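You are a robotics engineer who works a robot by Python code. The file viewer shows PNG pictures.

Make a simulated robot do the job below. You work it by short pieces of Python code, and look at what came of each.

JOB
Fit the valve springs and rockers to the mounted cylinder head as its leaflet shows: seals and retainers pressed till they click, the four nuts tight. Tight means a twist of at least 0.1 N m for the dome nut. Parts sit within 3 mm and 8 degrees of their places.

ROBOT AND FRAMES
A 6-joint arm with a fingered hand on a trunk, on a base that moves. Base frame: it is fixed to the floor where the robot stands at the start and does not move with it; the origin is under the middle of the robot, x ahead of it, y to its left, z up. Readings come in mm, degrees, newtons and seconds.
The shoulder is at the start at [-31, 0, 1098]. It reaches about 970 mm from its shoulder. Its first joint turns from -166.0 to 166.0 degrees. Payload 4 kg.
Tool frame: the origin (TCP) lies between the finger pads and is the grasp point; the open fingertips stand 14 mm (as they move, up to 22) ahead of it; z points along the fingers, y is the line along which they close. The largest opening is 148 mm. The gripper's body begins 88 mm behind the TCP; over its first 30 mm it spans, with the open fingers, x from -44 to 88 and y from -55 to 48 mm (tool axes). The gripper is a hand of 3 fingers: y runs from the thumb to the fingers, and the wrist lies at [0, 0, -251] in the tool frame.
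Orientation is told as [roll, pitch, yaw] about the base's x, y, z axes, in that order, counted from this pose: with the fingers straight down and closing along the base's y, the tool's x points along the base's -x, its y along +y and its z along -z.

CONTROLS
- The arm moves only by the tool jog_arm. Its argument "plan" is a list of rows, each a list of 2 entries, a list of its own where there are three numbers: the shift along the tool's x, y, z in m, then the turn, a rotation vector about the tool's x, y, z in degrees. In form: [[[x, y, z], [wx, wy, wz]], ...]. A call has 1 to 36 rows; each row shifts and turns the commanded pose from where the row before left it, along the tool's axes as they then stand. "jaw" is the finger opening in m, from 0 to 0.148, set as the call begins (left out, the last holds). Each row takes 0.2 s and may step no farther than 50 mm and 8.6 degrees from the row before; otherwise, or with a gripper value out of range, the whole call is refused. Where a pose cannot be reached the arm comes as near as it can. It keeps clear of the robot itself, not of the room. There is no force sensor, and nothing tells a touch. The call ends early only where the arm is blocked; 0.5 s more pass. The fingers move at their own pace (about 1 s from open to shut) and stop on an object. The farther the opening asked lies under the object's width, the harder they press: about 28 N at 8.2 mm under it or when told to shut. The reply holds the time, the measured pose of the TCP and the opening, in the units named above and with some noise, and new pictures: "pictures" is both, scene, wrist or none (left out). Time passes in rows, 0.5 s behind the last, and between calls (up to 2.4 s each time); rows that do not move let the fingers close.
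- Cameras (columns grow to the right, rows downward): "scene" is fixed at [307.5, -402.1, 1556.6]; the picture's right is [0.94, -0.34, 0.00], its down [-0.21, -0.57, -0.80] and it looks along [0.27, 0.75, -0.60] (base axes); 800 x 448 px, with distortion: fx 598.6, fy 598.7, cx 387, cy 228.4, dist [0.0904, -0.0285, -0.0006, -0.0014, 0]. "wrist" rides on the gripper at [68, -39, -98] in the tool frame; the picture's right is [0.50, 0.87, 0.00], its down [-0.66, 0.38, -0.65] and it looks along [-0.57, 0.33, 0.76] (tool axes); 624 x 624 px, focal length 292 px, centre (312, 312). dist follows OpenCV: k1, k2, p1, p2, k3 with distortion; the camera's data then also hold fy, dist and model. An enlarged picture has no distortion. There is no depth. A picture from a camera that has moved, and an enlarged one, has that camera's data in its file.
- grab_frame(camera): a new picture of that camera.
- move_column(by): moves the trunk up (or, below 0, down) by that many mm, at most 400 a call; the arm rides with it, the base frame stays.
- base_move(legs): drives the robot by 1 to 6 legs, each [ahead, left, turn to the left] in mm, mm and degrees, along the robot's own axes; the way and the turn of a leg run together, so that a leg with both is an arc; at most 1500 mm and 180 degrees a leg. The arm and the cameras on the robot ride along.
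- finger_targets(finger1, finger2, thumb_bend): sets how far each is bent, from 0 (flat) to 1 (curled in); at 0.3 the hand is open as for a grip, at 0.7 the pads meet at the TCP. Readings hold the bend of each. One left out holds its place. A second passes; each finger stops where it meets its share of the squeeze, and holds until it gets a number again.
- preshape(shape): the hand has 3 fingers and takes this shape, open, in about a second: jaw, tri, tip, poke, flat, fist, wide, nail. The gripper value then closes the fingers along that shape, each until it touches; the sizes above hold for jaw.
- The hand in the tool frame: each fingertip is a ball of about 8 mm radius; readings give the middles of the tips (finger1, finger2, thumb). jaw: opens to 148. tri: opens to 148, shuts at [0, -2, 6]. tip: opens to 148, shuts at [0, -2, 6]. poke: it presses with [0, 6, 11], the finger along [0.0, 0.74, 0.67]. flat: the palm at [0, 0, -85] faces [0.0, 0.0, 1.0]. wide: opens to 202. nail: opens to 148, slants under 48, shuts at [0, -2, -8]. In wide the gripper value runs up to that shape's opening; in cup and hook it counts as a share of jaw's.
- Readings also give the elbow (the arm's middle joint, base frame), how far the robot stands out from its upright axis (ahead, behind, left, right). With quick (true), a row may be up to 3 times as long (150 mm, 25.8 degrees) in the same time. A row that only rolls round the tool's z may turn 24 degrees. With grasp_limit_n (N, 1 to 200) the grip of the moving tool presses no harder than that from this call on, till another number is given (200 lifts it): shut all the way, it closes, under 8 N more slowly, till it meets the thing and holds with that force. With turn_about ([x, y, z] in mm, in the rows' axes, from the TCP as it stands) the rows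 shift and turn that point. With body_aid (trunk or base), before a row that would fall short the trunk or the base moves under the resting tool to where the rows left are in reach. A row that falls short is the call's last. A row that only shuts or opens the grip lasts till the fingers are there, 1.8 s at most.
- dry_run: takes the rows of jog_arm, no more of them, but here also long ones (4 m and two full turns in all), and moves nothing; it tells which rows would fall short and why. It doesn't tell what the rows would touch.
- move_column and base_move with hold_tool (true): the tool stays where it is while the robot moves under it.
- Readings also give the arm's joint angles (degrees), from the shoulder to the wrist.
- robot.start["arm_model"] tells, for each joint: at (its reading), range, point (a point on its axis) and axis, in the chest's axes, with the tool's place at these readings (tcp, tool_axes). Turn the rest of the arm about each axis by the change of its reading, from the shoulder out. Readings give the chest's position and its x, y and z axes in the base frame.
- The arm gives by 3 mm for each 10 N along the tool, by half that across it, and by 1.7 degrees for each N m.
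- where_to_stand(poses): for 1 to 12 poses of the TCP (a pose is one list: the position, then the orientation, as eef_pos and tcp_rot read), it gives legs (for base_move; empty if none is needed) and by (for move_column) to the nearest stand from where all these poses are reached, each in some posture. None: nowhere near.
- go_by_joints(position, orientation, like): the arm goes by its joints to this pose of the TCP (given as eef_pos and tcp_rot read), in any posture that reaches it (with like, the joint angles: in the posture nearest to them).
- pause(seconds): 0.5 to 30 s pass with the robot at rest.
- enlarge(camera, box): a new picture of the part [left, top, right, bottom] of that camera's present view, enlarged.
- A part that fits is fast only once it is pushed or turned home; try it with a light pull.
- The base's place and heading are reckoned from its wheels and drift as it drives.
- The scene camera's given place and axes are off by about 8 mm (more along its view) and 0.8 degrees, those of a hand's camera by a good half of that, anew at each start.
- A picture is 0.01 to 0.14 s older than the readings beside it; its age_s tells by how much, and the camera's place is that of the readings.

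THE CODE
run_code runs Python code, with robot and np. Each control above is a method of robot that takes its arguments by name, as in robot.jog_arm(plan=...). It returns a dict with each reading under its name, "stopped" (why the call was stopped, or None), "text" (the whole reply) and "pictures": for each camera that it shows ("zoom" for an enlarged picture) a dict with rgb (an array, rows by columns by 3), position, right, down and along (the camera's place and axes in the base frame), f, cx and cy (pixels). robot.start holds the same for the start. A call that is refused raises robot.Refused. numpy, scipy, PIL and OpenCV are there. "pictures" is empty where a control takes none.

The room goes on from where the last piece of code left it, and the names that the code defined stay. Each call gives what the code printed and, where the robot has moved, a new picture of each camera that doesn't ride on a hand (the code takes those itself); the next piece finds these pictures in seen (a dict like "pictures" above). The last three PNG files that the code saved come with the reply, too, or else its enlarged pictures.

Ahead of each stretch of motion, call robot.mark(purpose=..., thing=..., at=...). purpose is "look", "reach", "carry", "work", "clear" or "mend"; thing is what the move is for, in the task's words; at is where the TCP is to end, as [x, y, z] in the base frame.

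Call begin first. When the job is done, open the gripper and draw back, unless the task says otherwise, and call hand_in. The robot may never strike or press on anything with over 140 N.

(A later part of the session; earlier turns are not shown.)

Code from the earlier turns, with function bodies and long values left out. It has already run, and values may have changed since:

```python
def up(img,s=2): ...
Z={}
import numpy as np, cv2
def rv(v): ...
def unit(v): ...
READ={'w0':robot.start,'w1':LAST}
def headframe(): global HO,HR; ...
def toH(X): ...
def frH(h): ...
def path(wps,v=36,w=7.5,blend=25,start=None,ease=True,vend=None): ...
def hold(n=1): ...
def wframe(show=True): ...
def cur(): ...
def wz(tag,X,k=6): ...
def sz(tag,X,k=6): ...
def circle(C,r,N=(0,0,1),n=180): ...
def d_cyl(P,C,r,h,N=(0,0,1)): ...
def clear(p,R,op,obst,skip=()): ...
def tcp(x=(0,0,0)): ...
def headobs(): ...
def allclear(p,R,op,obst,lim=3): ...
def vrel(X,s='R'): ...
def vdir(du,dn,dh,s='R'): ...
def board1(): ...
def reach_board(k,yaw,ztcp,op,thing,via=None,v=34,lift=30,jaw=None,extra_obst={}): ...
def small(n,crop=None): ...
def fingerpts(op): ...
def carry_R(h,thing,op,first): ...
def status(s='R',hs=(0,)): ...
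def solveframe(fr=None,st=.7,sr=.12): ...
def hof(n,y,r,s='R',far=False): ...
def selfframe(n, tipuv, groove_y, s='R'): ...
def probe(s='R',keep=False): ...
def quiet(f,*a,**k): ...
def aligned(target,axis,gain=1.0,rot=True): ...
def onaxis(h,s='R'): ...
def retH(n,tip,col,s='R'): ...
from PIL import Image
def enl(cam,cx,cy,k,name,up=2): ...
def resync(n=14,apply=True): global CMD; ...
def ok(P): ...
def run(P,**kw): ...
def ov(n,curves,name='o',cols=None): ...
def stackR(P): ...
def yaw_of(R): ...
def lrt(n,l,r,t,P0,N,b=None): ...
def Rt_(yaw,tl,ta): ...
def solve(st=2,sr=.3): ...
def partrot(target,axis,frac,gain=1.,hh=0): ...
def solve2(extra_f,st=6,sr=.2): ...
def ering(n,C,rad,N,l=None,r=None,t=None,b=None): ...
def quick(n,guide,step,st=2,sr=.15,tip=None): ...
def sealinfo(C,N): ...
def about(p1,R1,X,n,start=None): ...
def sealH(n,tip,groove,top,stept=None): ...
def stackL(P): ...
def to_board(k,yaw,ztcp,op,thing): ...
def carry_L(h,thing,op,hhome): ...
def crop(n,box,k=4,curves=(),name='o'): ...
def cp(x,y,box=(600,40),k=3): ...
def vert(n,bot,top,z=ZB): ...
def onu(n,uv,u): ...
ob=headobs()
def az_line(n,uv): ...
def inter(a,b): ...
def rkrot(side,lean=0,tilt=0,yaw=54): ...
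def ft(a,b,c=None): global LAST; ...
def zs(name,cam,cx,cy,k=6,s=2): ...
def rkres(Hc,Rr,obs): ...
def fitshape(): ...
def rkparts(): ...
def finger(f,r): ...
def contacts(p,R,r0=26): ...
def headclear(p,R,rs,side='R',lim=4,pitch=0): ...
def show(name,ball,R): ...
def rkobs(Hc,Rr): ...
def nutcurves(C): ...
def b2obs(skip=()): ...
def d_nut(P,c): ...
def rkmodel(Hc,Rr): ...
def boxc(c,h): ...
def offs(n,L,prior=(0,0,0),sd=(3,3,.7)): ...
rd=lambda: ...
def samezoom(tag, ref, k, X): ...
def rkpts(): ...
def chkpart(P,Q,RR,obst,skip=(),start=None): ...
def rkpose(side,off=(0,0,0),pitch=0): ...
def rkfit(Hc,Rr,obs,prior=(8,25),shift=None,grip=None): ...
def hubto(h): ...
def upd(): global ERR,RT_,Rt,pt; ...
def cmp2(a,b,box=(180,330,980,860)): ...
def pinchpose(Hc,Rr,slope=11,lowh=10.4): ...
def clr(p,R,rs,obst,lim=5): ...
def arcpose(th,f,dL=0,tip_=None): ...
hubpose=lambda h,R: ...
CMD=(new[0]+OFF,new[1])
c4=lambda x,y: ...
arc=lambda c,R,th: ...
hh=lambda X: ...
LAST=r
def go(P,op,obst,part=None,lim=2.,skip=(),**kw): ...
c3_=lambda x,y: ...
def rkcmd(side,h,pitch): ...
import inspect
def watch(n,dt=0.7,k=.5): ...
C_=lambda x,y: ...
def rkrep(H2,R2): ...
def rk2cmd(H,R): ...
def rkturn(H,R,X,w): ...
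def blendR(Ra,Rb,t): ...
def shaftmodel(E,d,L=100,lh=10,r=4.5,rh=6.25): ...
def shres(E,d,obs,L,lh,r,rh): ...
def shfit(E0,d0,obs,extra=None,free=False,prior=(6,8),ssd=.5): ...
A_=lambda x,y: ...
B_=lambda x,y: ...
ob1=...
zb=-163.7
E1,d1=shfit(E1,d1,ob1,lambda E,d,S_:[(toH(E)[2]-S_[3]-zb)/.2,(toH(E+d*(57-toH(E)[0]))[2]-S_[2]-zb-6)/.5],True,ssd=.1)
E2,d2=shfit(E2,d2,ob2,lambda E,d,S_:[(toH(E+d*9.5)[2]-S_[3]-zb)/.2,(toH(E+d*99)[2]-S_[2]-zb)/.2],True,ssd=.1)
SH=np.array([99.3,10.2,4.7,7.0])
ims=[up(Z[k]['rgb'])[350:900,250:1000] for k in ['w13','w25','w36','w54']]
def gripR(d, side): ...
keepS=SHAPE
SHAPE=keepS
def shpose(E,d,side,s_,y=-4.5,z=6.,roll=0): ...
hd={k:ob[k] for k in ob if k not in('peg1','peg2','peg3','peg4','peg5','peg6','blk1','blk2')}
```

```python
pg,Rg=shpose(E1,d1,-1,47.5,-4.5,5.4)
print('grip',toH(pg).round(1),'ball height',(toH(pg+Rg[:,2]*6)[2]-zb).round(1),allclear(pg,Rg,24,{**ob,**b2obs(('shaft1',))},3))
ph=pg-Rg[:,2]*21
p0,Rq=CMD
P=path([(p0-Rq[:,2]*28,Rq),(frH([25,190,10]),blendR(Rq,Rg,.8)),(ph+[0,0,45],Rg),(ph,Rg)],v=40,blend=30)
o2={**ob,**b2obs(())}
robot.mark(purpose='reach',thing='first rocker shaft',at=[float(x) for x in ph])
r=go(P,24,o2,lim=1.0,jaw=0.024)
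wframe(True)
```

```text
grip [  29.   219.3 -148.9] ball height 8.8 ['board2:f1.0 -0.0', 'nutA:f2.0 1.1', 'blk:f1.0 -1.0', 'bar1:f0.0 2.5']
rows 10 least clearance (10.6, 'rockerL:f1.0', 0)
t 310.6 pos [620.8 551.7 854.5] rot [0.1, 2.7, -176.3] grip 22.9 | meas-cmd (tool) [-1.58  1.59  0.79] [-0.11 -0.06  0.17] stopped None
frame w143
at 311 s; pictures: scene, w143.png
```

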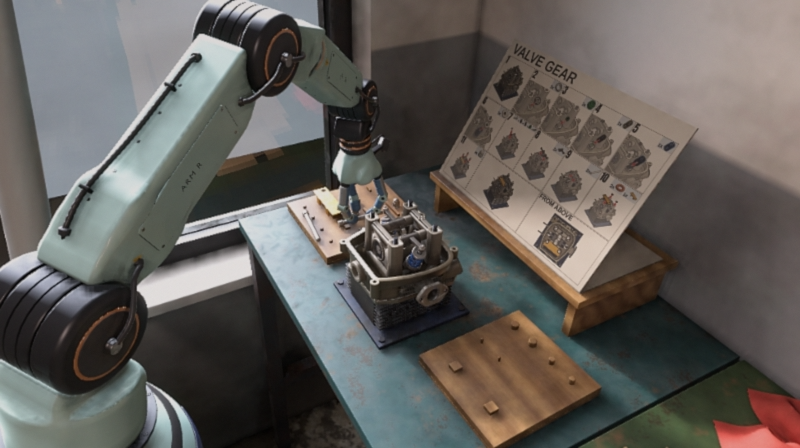

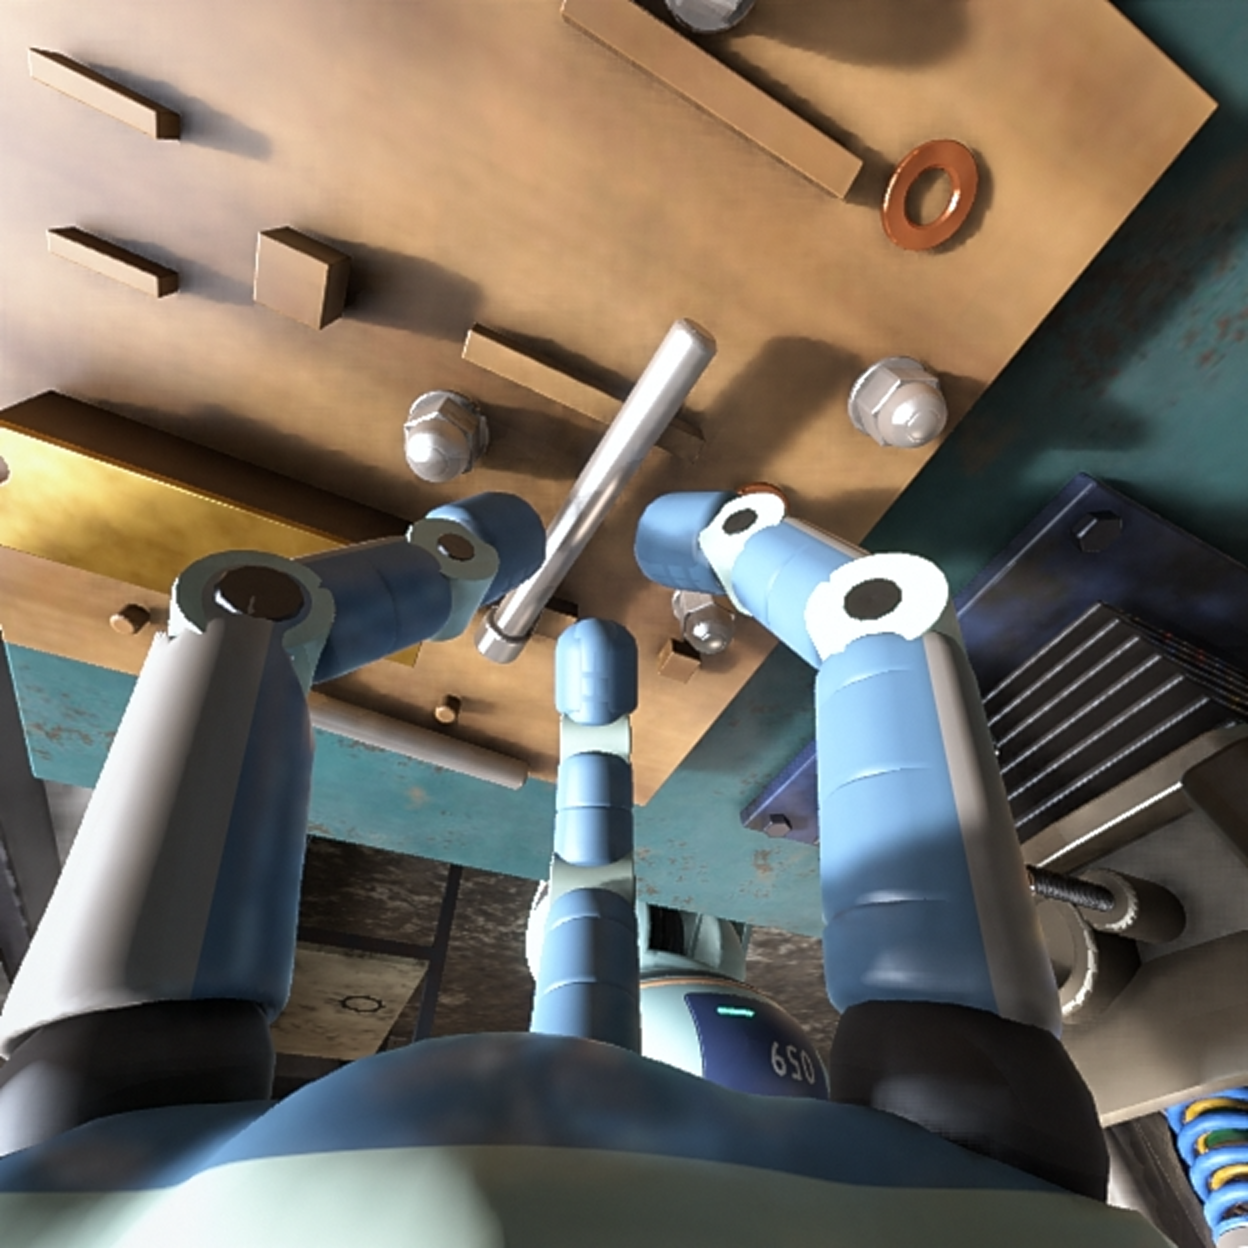

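```python
quiet(wz,'a',E1+d1*50,3); wa=cur()+'_a'
def boxe(c,h): return boxc(frH(c),h,HR) 
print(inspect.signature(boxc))
ov(wa,shaftmodel(E1,d1,*SH)+[circle(frH([37.4,258.7,zb]),9,[0,0,1]),np.array([frH([u,v,zb+6]) for u,v in ((-6.9,211),(3.1,211),(3.1,221),(-6.9,221),(-6.9,211))]),np.array([frH([u,v,zb+6]) for u,v in ((56.7,204),(61.9,204),(61.9,260),(56.7,260),(56.7,204))])],'p1')
sz('g',E1+d1*40+[0,0,15],6)
```

```text
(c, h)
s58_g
at 311 s; pictures: w143_a.png, p1.png, s58_g.png
```

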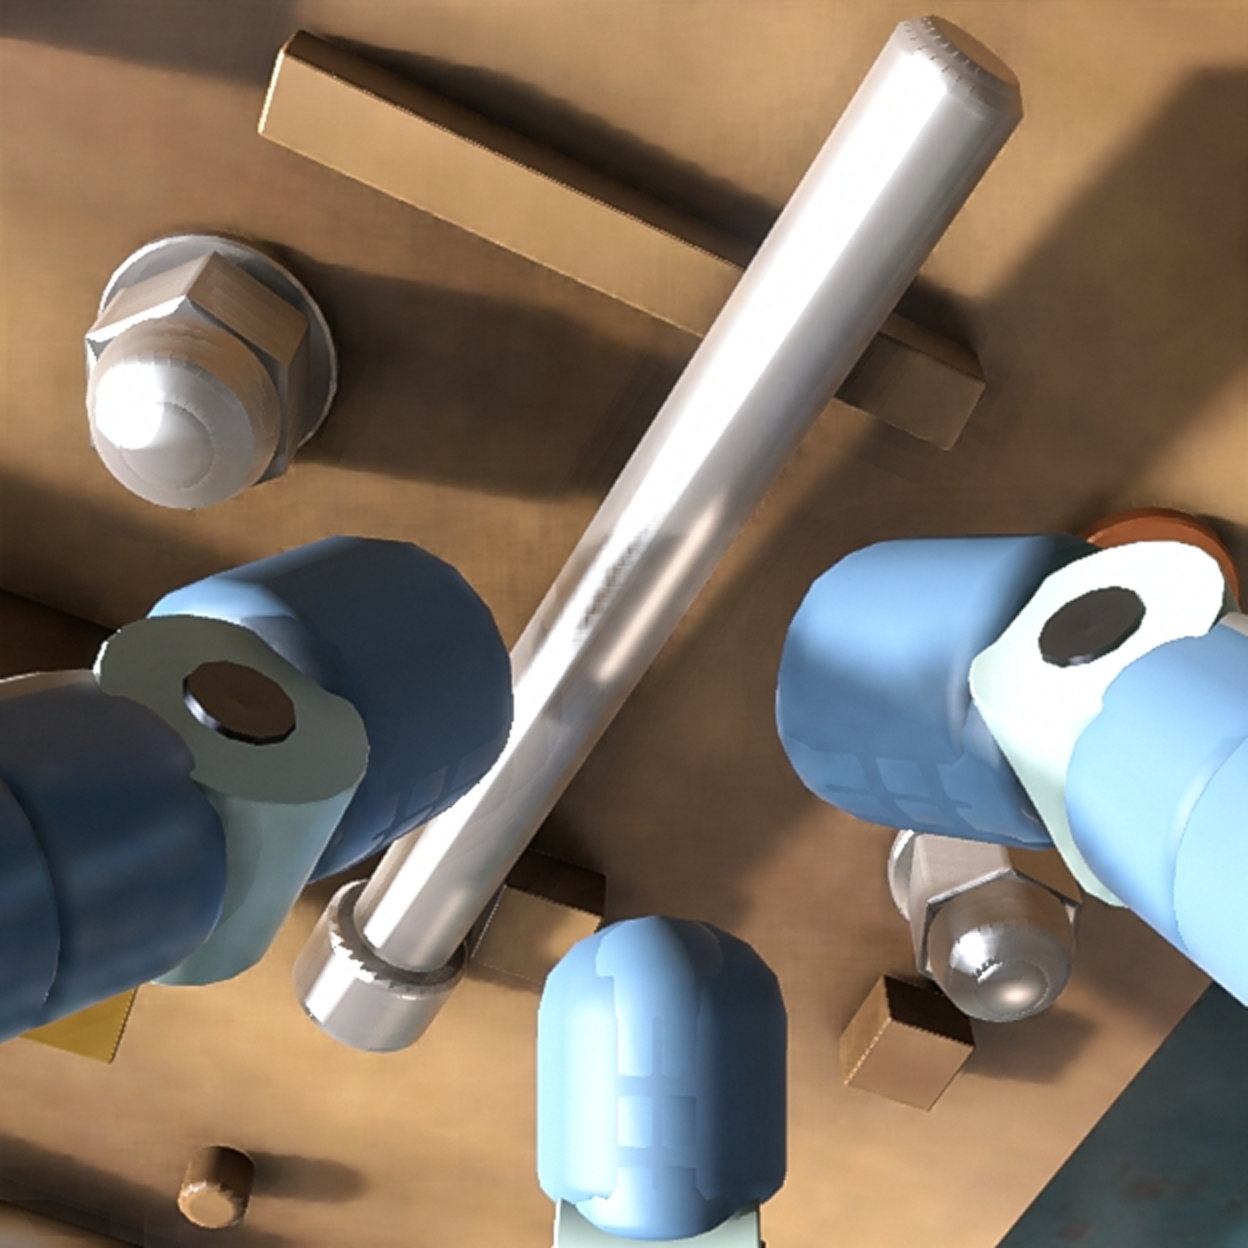

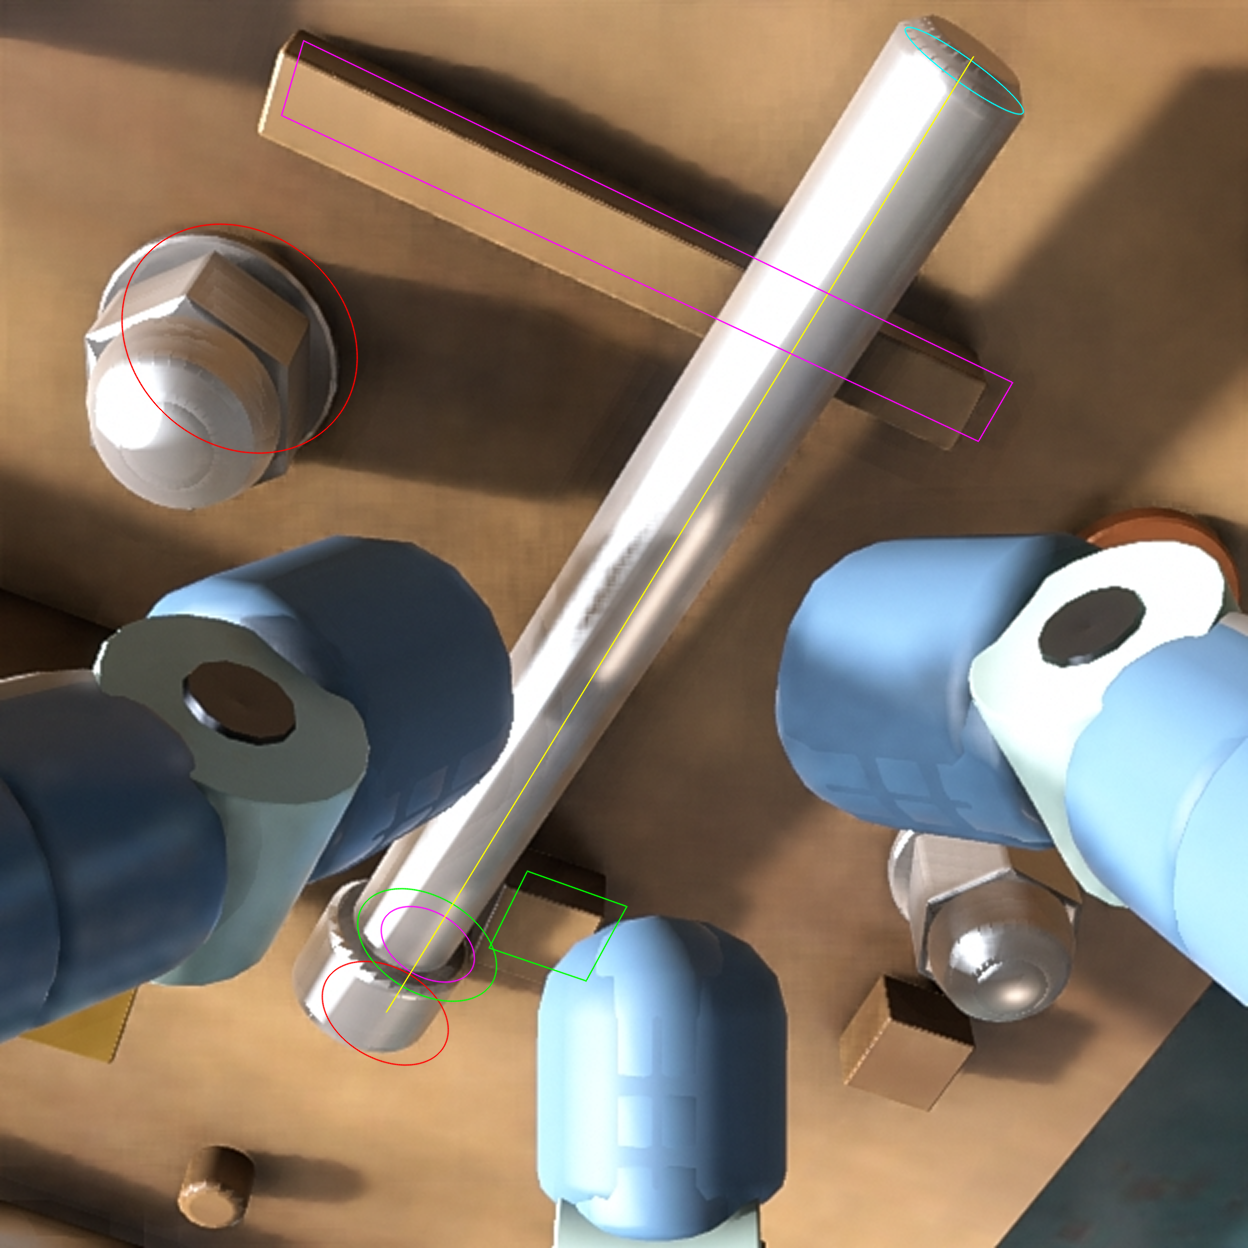

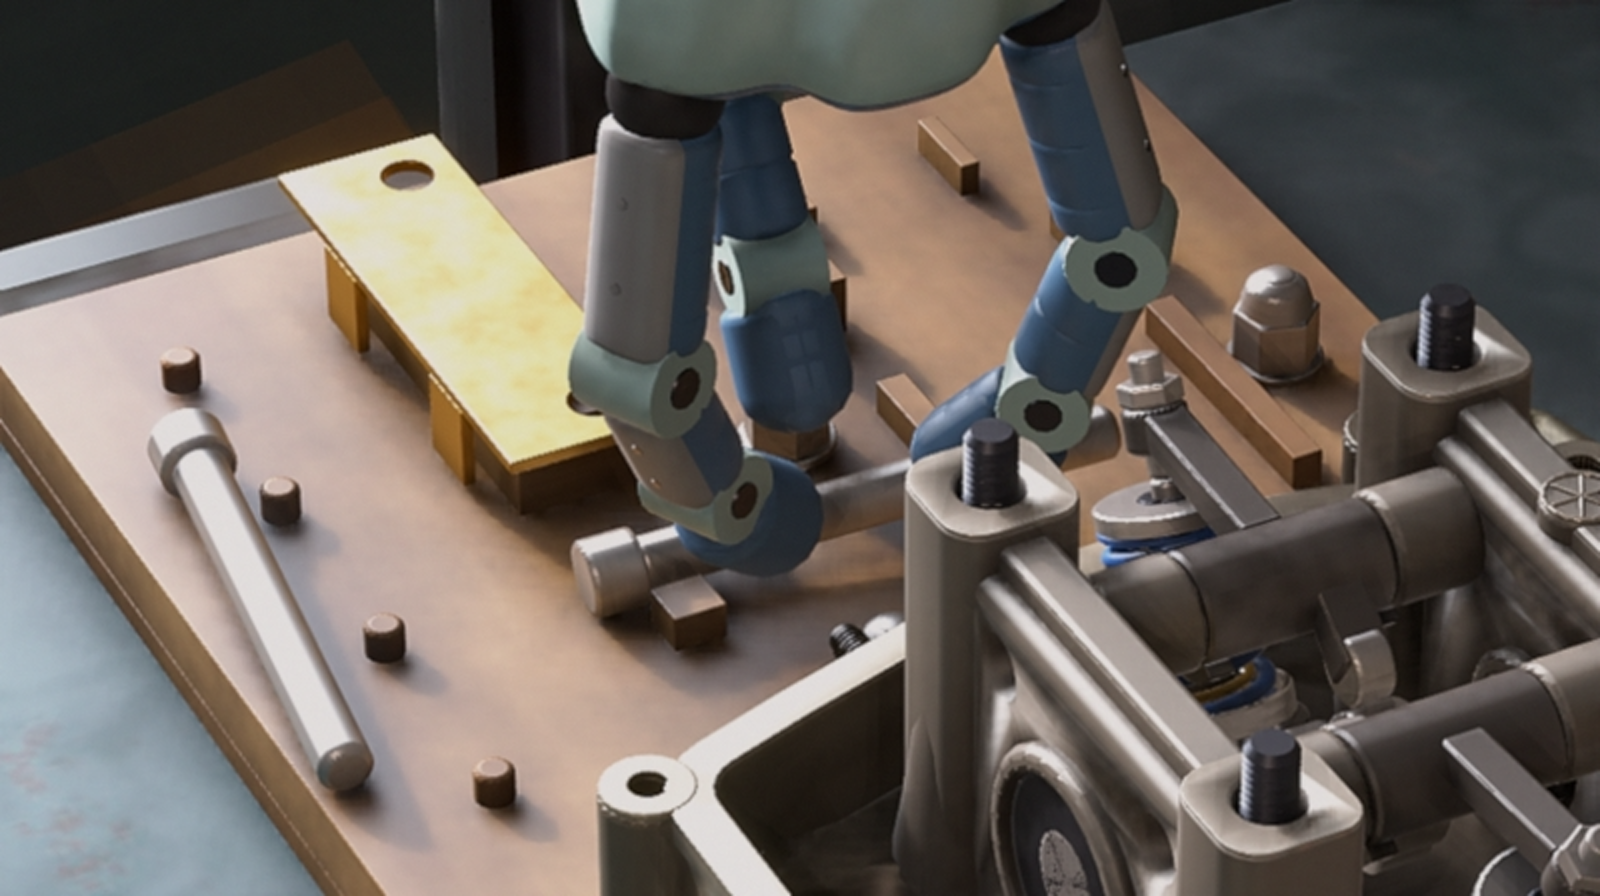

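```python
dx=offs(wa,[(frH([56.7,260,zb+6]),(259,130)),(frH([61.9,260,zb+6]),(284,50)),(frH([56.7,204,zb+6]),(951,450)),(frH([61.9,204,zb+6]),(987,384)),(frH([3.1,221,zb+6]),(506,884)),(frH([3.1,211,zb+6]),(601,916))]); print(dx@HR)
obw=[(wa,'sil',(880,50)),(wa,'sil',(700,342)),(wa,'sil',(530,622)),(wa,'sil',(375,875)),(wa,'sil',(1010,138)),(wa,'sil',(800,445)),(wa,'sil',(600,738)),(wa,'sil',(475,922)),(wa,'silh',(310,940)),(wa,'silh',(443,1008)),(wa,'pt',(972,47),'tip'),(wa,'circ',(375,1051),'end')]
# scene points are moved into the hand's commanded frame by the offset
def shfit2(E0,d0,obw,obs_,dx,**kw):
    global shres
    _s=shres
    def sh_(E,d,o,*S_): return _s(E+(dx if o and o[0][0][0]=='s' else 0),d,o,*S_)
    shres=sh_
    try: return shfit(E0,d0,obw+obs_,**kw)
    finally: shres=_s
E1c,d1c=shfit2(E1-dx,d1,obw,ob1,dx,free=True,ssd=.5)
print('true',toH(E1c+dx).round(1),toH(E1c+dx+d1c*100).round(1))
```

```text
hand offset [ 1.66 -1.09  0.04] res [-3. -3. -6.  3.  3.  0.  0.  8.  2. -7.  6. -3.]
[ 1.49 -1.32  0.04]
res [ 0.7  1.1  0.5  0.5  2.   1.1  0.4  0.2 -0.3 -0.3  0.4  1.1  0.4 -0.1  0.2  0.  -0.3 -2.8 -1.1 -1.4 -2.  -0.8  1.1  1.1 -0.1] sd [0.25 0.13 0.36 0.11 0.07] shift [-1.2  0.1 -0.6] dims [99.77 10.66  4.93  7.09]
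head [ -17.38  230.11 -157.26] tip [  81.67  220.09 -150.77] dir [ 0.99 -0.1   0.07]
true [ -15.9  228.8 -157.2] [  83.4  218.7 -150.7]
at 311 s; pictures: none, as the robot has not moved
```

```python
SH=np.array([100,10.3,4.95,7.05])
obx={**ob,**b2obs(('shaft1',))}
obx['rod']=lambda P:d_cyl(P,E1c+dx+d1c*10,4.95,90,d1c)
for s_ in (45,46,47):
  for y in (-4.6,-3.8):
    pg,Rg=shpose(E1c,d1c,-1,s_,y,6.6)
    print(s_,y,toH(pg).round(1),(toH(pg+Rg[:,2]*6)[2]-zb).round(1),allclear(pg+dx,Rg,23.5,obx,3.2), clr(pg+dx,Rg,[19.7]*3,{'rod':obx['rod']},6))
```

```text
45 -4.6 [  26.4  221.1 -147.7] 10.0 ['board2:f1.0 0.9', 'nutA:f2.0 1.8', 'blk:f1.0 -1.3', 'rod:f1.0 1.5'] ['rod f0.0 1.5', 'rod f1.0 1.5', 'rod f2.0 2.2']
45 -3.8 [  26.5  221.9 -147.7] 10.0 ['board2:f1.0 0.9', 'nutA:f2.0 1.2', 'blk:f1.0 -1.2', 'rod:f1.0 0.7'] ['rod f0.0 0.7', 'rod f1.0 0.7', 'rod f2.0 3.0']
46 -4.6 [  27.4  221.  -147.7] 10.0 ['board2:f1.0 1.0', 'nutA:f2.0 1.5', 'blk:f1.0 -0.6', 'rod:f1.0 1.5'] ['rod f0.0 1.5', 'rod f1.0 1.5', 'rod f2.0 2.2']
46 -3.8 [  27.5  221.8 -147.7] 10.0 ['board2:f1.0 1.0', 'nutA:f2.0 0.9', 'blk:f1.0 -0.5', 'rod:f1.0 0.7'] ['rod f0.0 0.7', 'rod f1.0 0.7', 'rod f2.0 3.0']
47 -4.6 [  28.4  220.9 -147.6] 10.1 ['board2:f1.0 1.0', 'nutA:f2.0 1.3', 'blk:f1.0 0.2', 'rod:f1.0 1.5'] ['rod f0.0 1.5', 'rod f1.0 1.5', 'rod f2.0 2.2']
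47 -3.8 [  28.5  221.7 -147.6] 10.1 ['board2:f1.0 1.0', 'nutA:f2.0 0.6', 'blk:f1.0 0.1', 'rod:f1.0 0.7'] ['rod f0.0 0.7', 'rod f1.0 0.7', 'rod f2.0 3.0']
at 311 s; pictures: none, as the robot has not moved
```

```python
pg,Rg=shpose(E1c,d1c,-1,47.2,-4.8,6.6)
P=[(pg-Rg[:,2]*h,Rg) for h in (16,9,4,1.2,0)]
robot.mark(purpose='reach',thing='first rocker shaft',at=[float(x) for x in pg])
r=run(P); print(LAST['fingertips'])
wframe(False); quiet(wz,'a',E1+d1*55,3); wa=cur()+'_a'
ov(wa,shaftmodel(E1c,d1c,*SH),'p1')
sz('g',E1+d1*40+[0,0,15],6)
```

```text
t 311.9 pos [620.4 553.  836.2] rot [-0.2, 3.5, -177.2] grip 22.9 | meas-cmd (tool) [-2.25  1.64 -0.64] [ 0.21 -0.23 -0.15] stopped None
[[16.6, 10.1, 6.2], [-15.7, 10.2, 4.6], [-0.7, -20.2, 6.1]]
frame w144
s59_g
at 312 s; pictures: scene, w144_a.png, p1.png, s59_g.png
```

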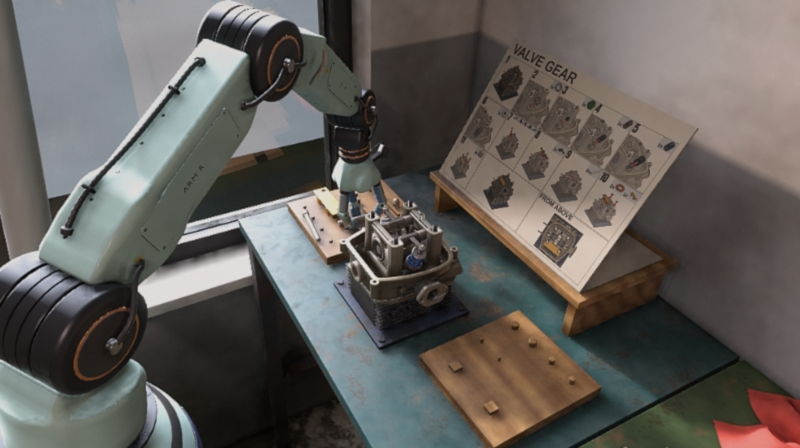

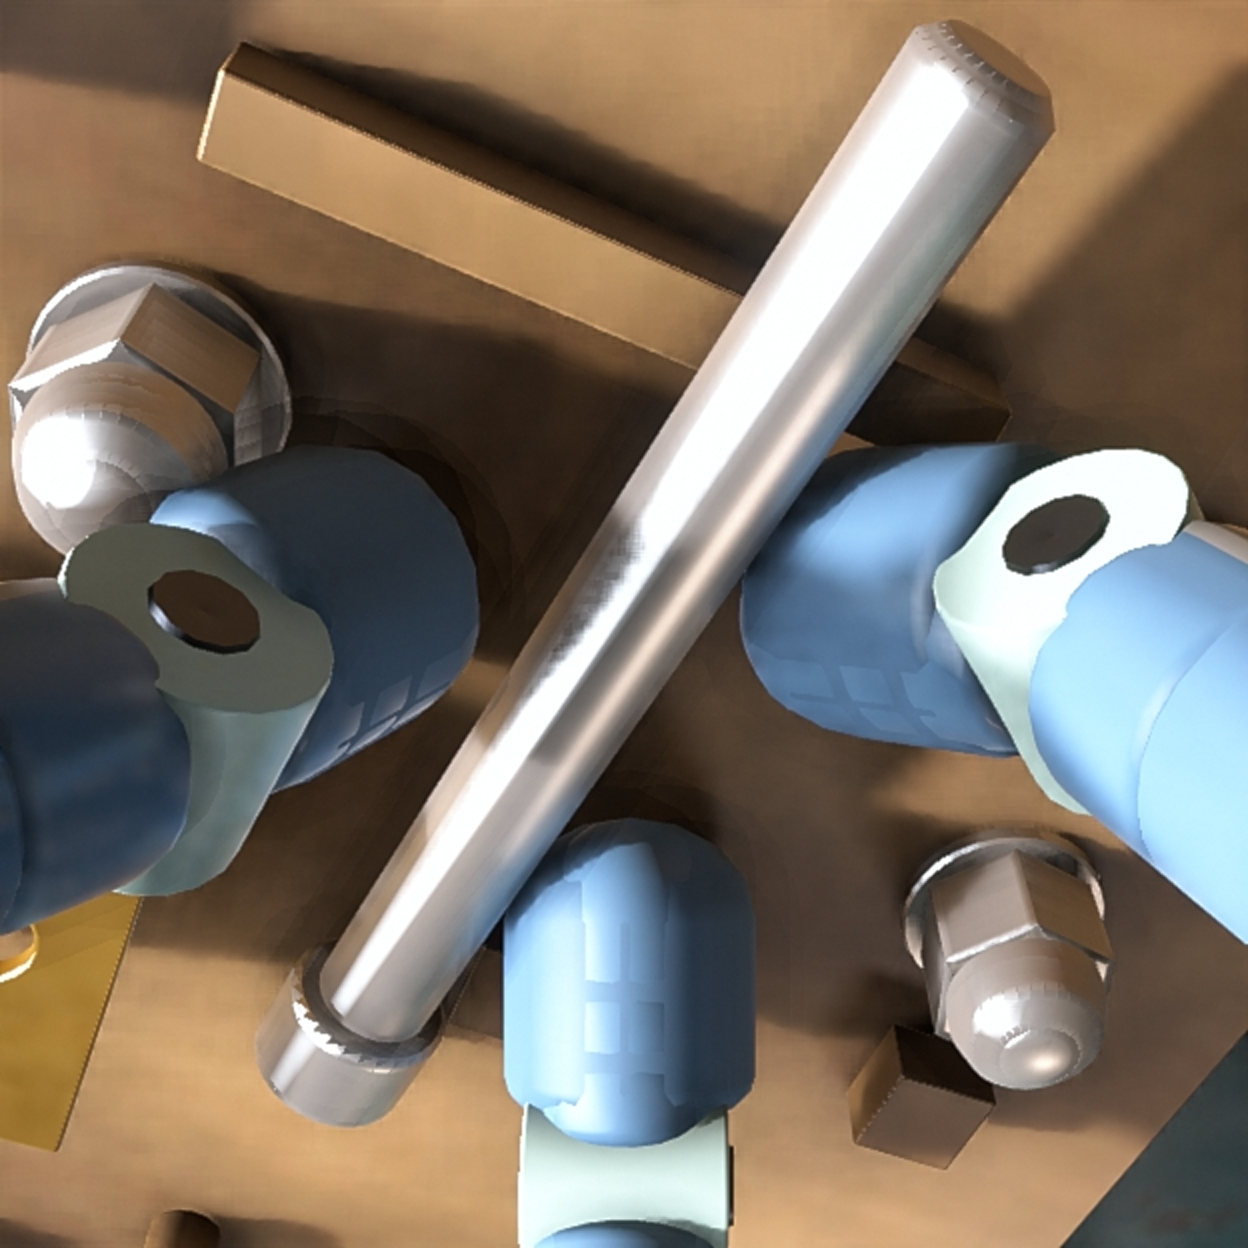

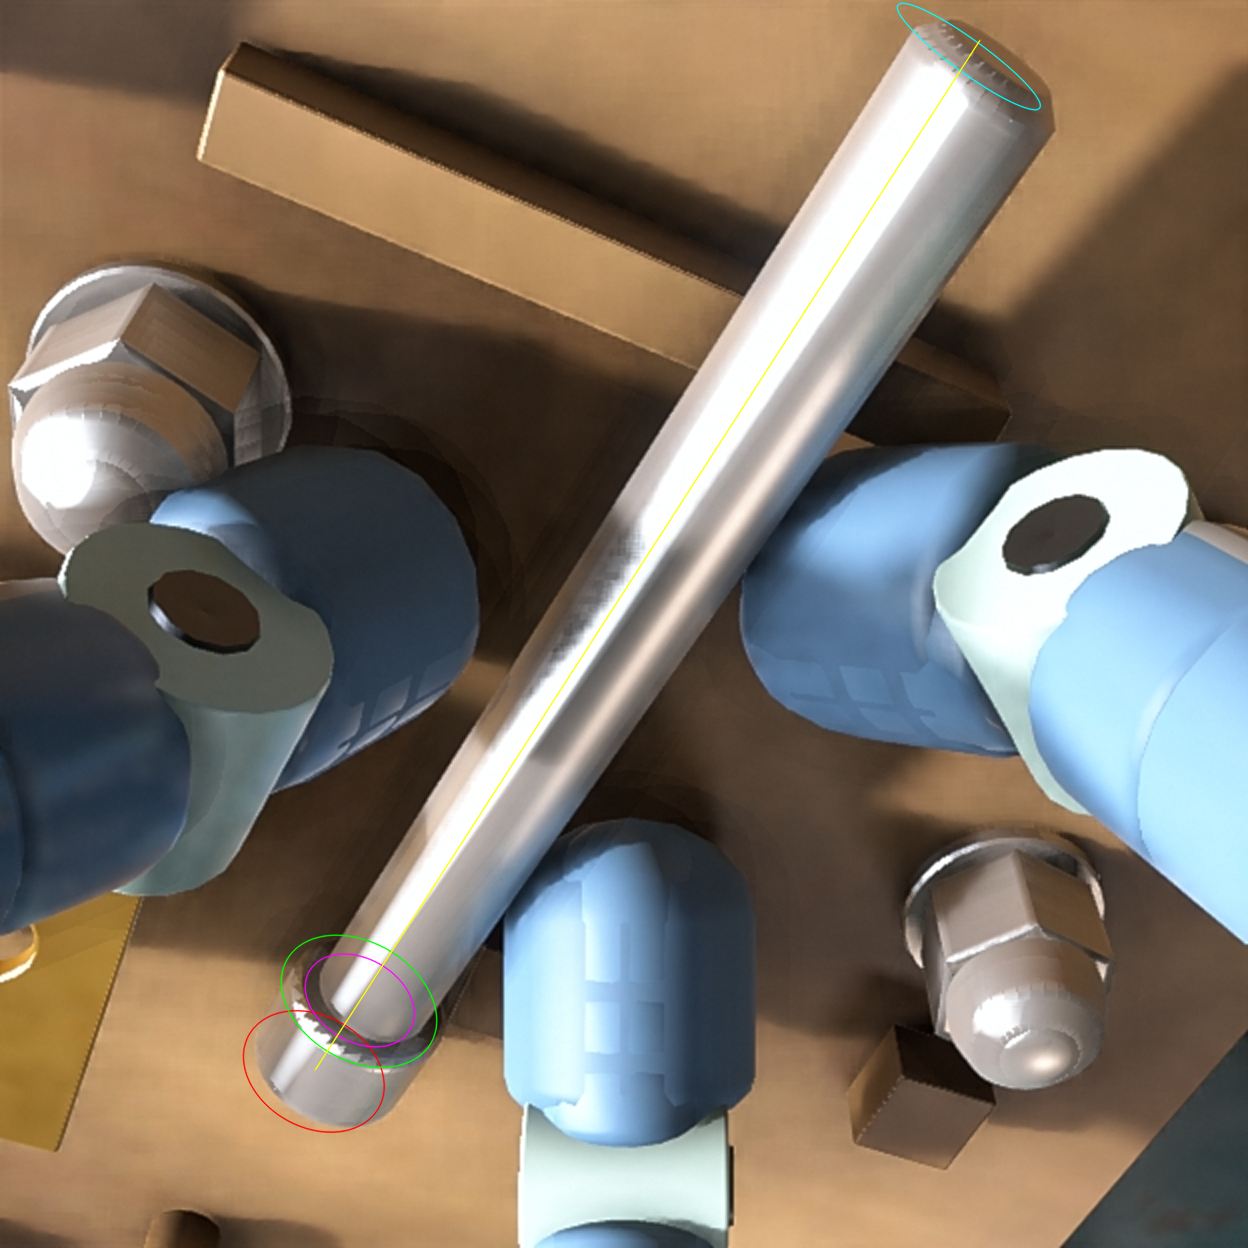

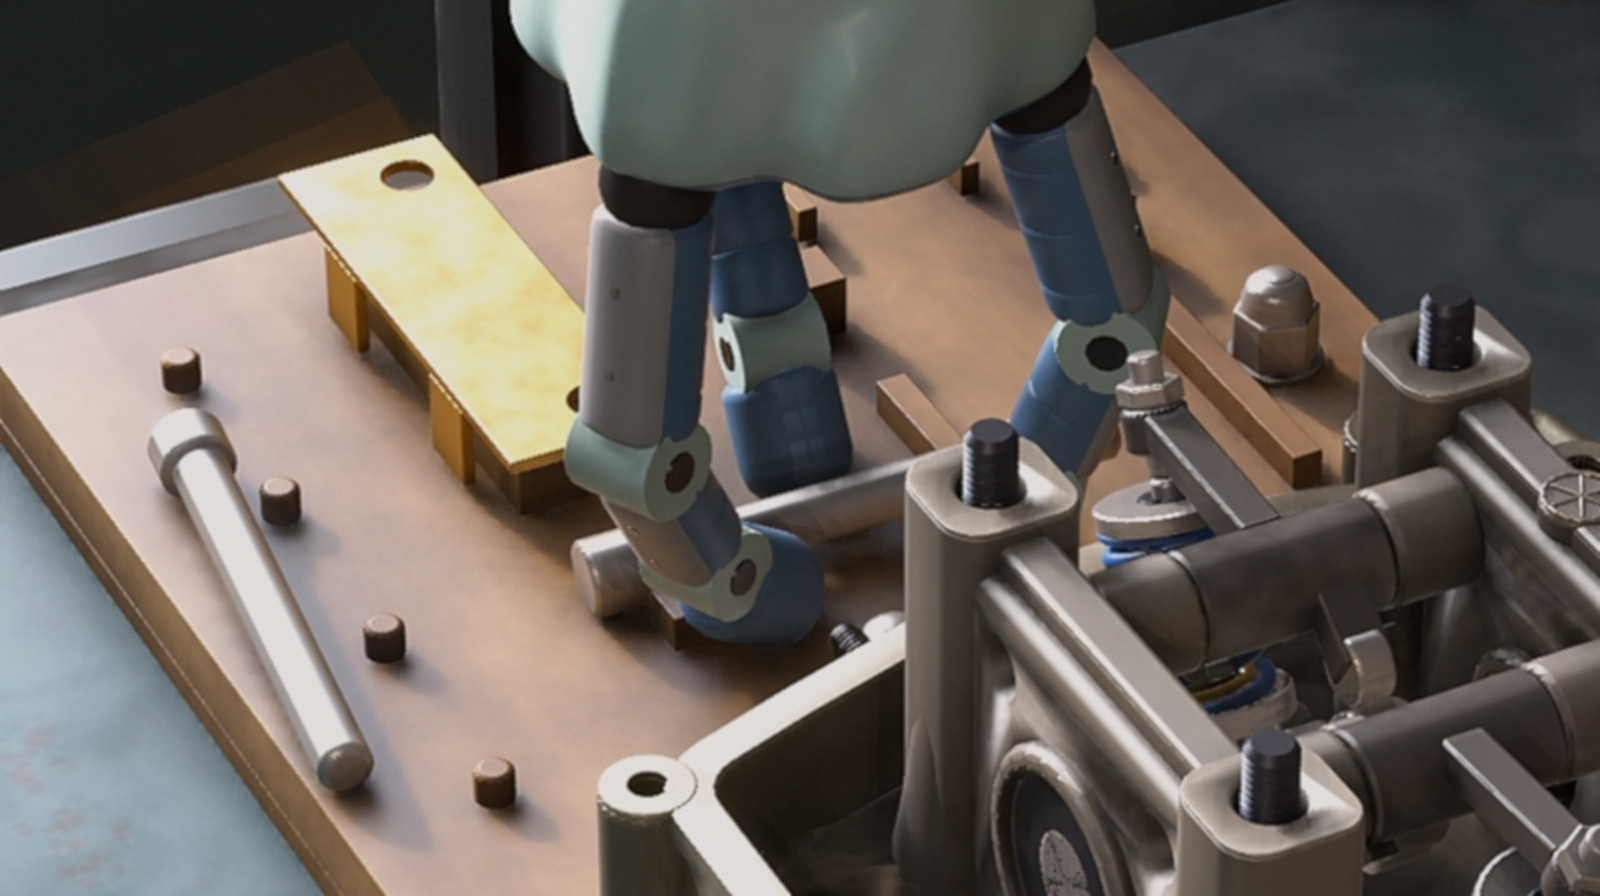

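```python
robot.mark(purpose='reach',thing='first rocker shaft',at=[float(x) for x in CMD[0]])
r=run(hold(1),jaw=0,grasp_limit_n=7); print(LAST['fingertips'])
p0,Rq=CMD
robot.mark(purpose='carry',thing='first rocker shaft',at=[float(x) for x in p0+[0,0,12]])
r=run([(p0+[0,0,h],Rq) for h in (0,2,6,12)],grasp_limit_n=10); print(LAST['fingertips'])
wframe(False); quiet(wz,'a',tcp([8,-4,6]),3); wa=cur()+'_a'
ov(wa,shaftmodel(E1c+[0,0,12],d1c,*SH),'p1')
sz('g',E1+d1*40+[0,0,15],6)
```

```text
t 312.6 pos [619.7 553.3 836.1] rot [-0.2, 3.5, -177.2] grip 8.7 | meas-cmd (tool) [-2.94  1.3  -0.59] [ 0.21 -0.23 -0.15] stopped None
[[11.5, 7.1, 6.9], [-13.5, 7.9, 6.5], [0.2, -14.7, 7.5]]
t 313.8 pos [621.1 554.  846.8] rot [-0.2, 3.5, -177.2] grip 11.1 | meas-cmd (tool) [-1.59  0.67  0.81] [ 0.21 -0.23 -0.15] stopped None
[[6.5, 6.2, 4.2], [-6.8, 5.8, 3.4], [0.1, -14.2, 6.0]]
frame w145
s60_g
at 314 s; pictures: scene, w145_a.png, p1.png, s60_g.png
```

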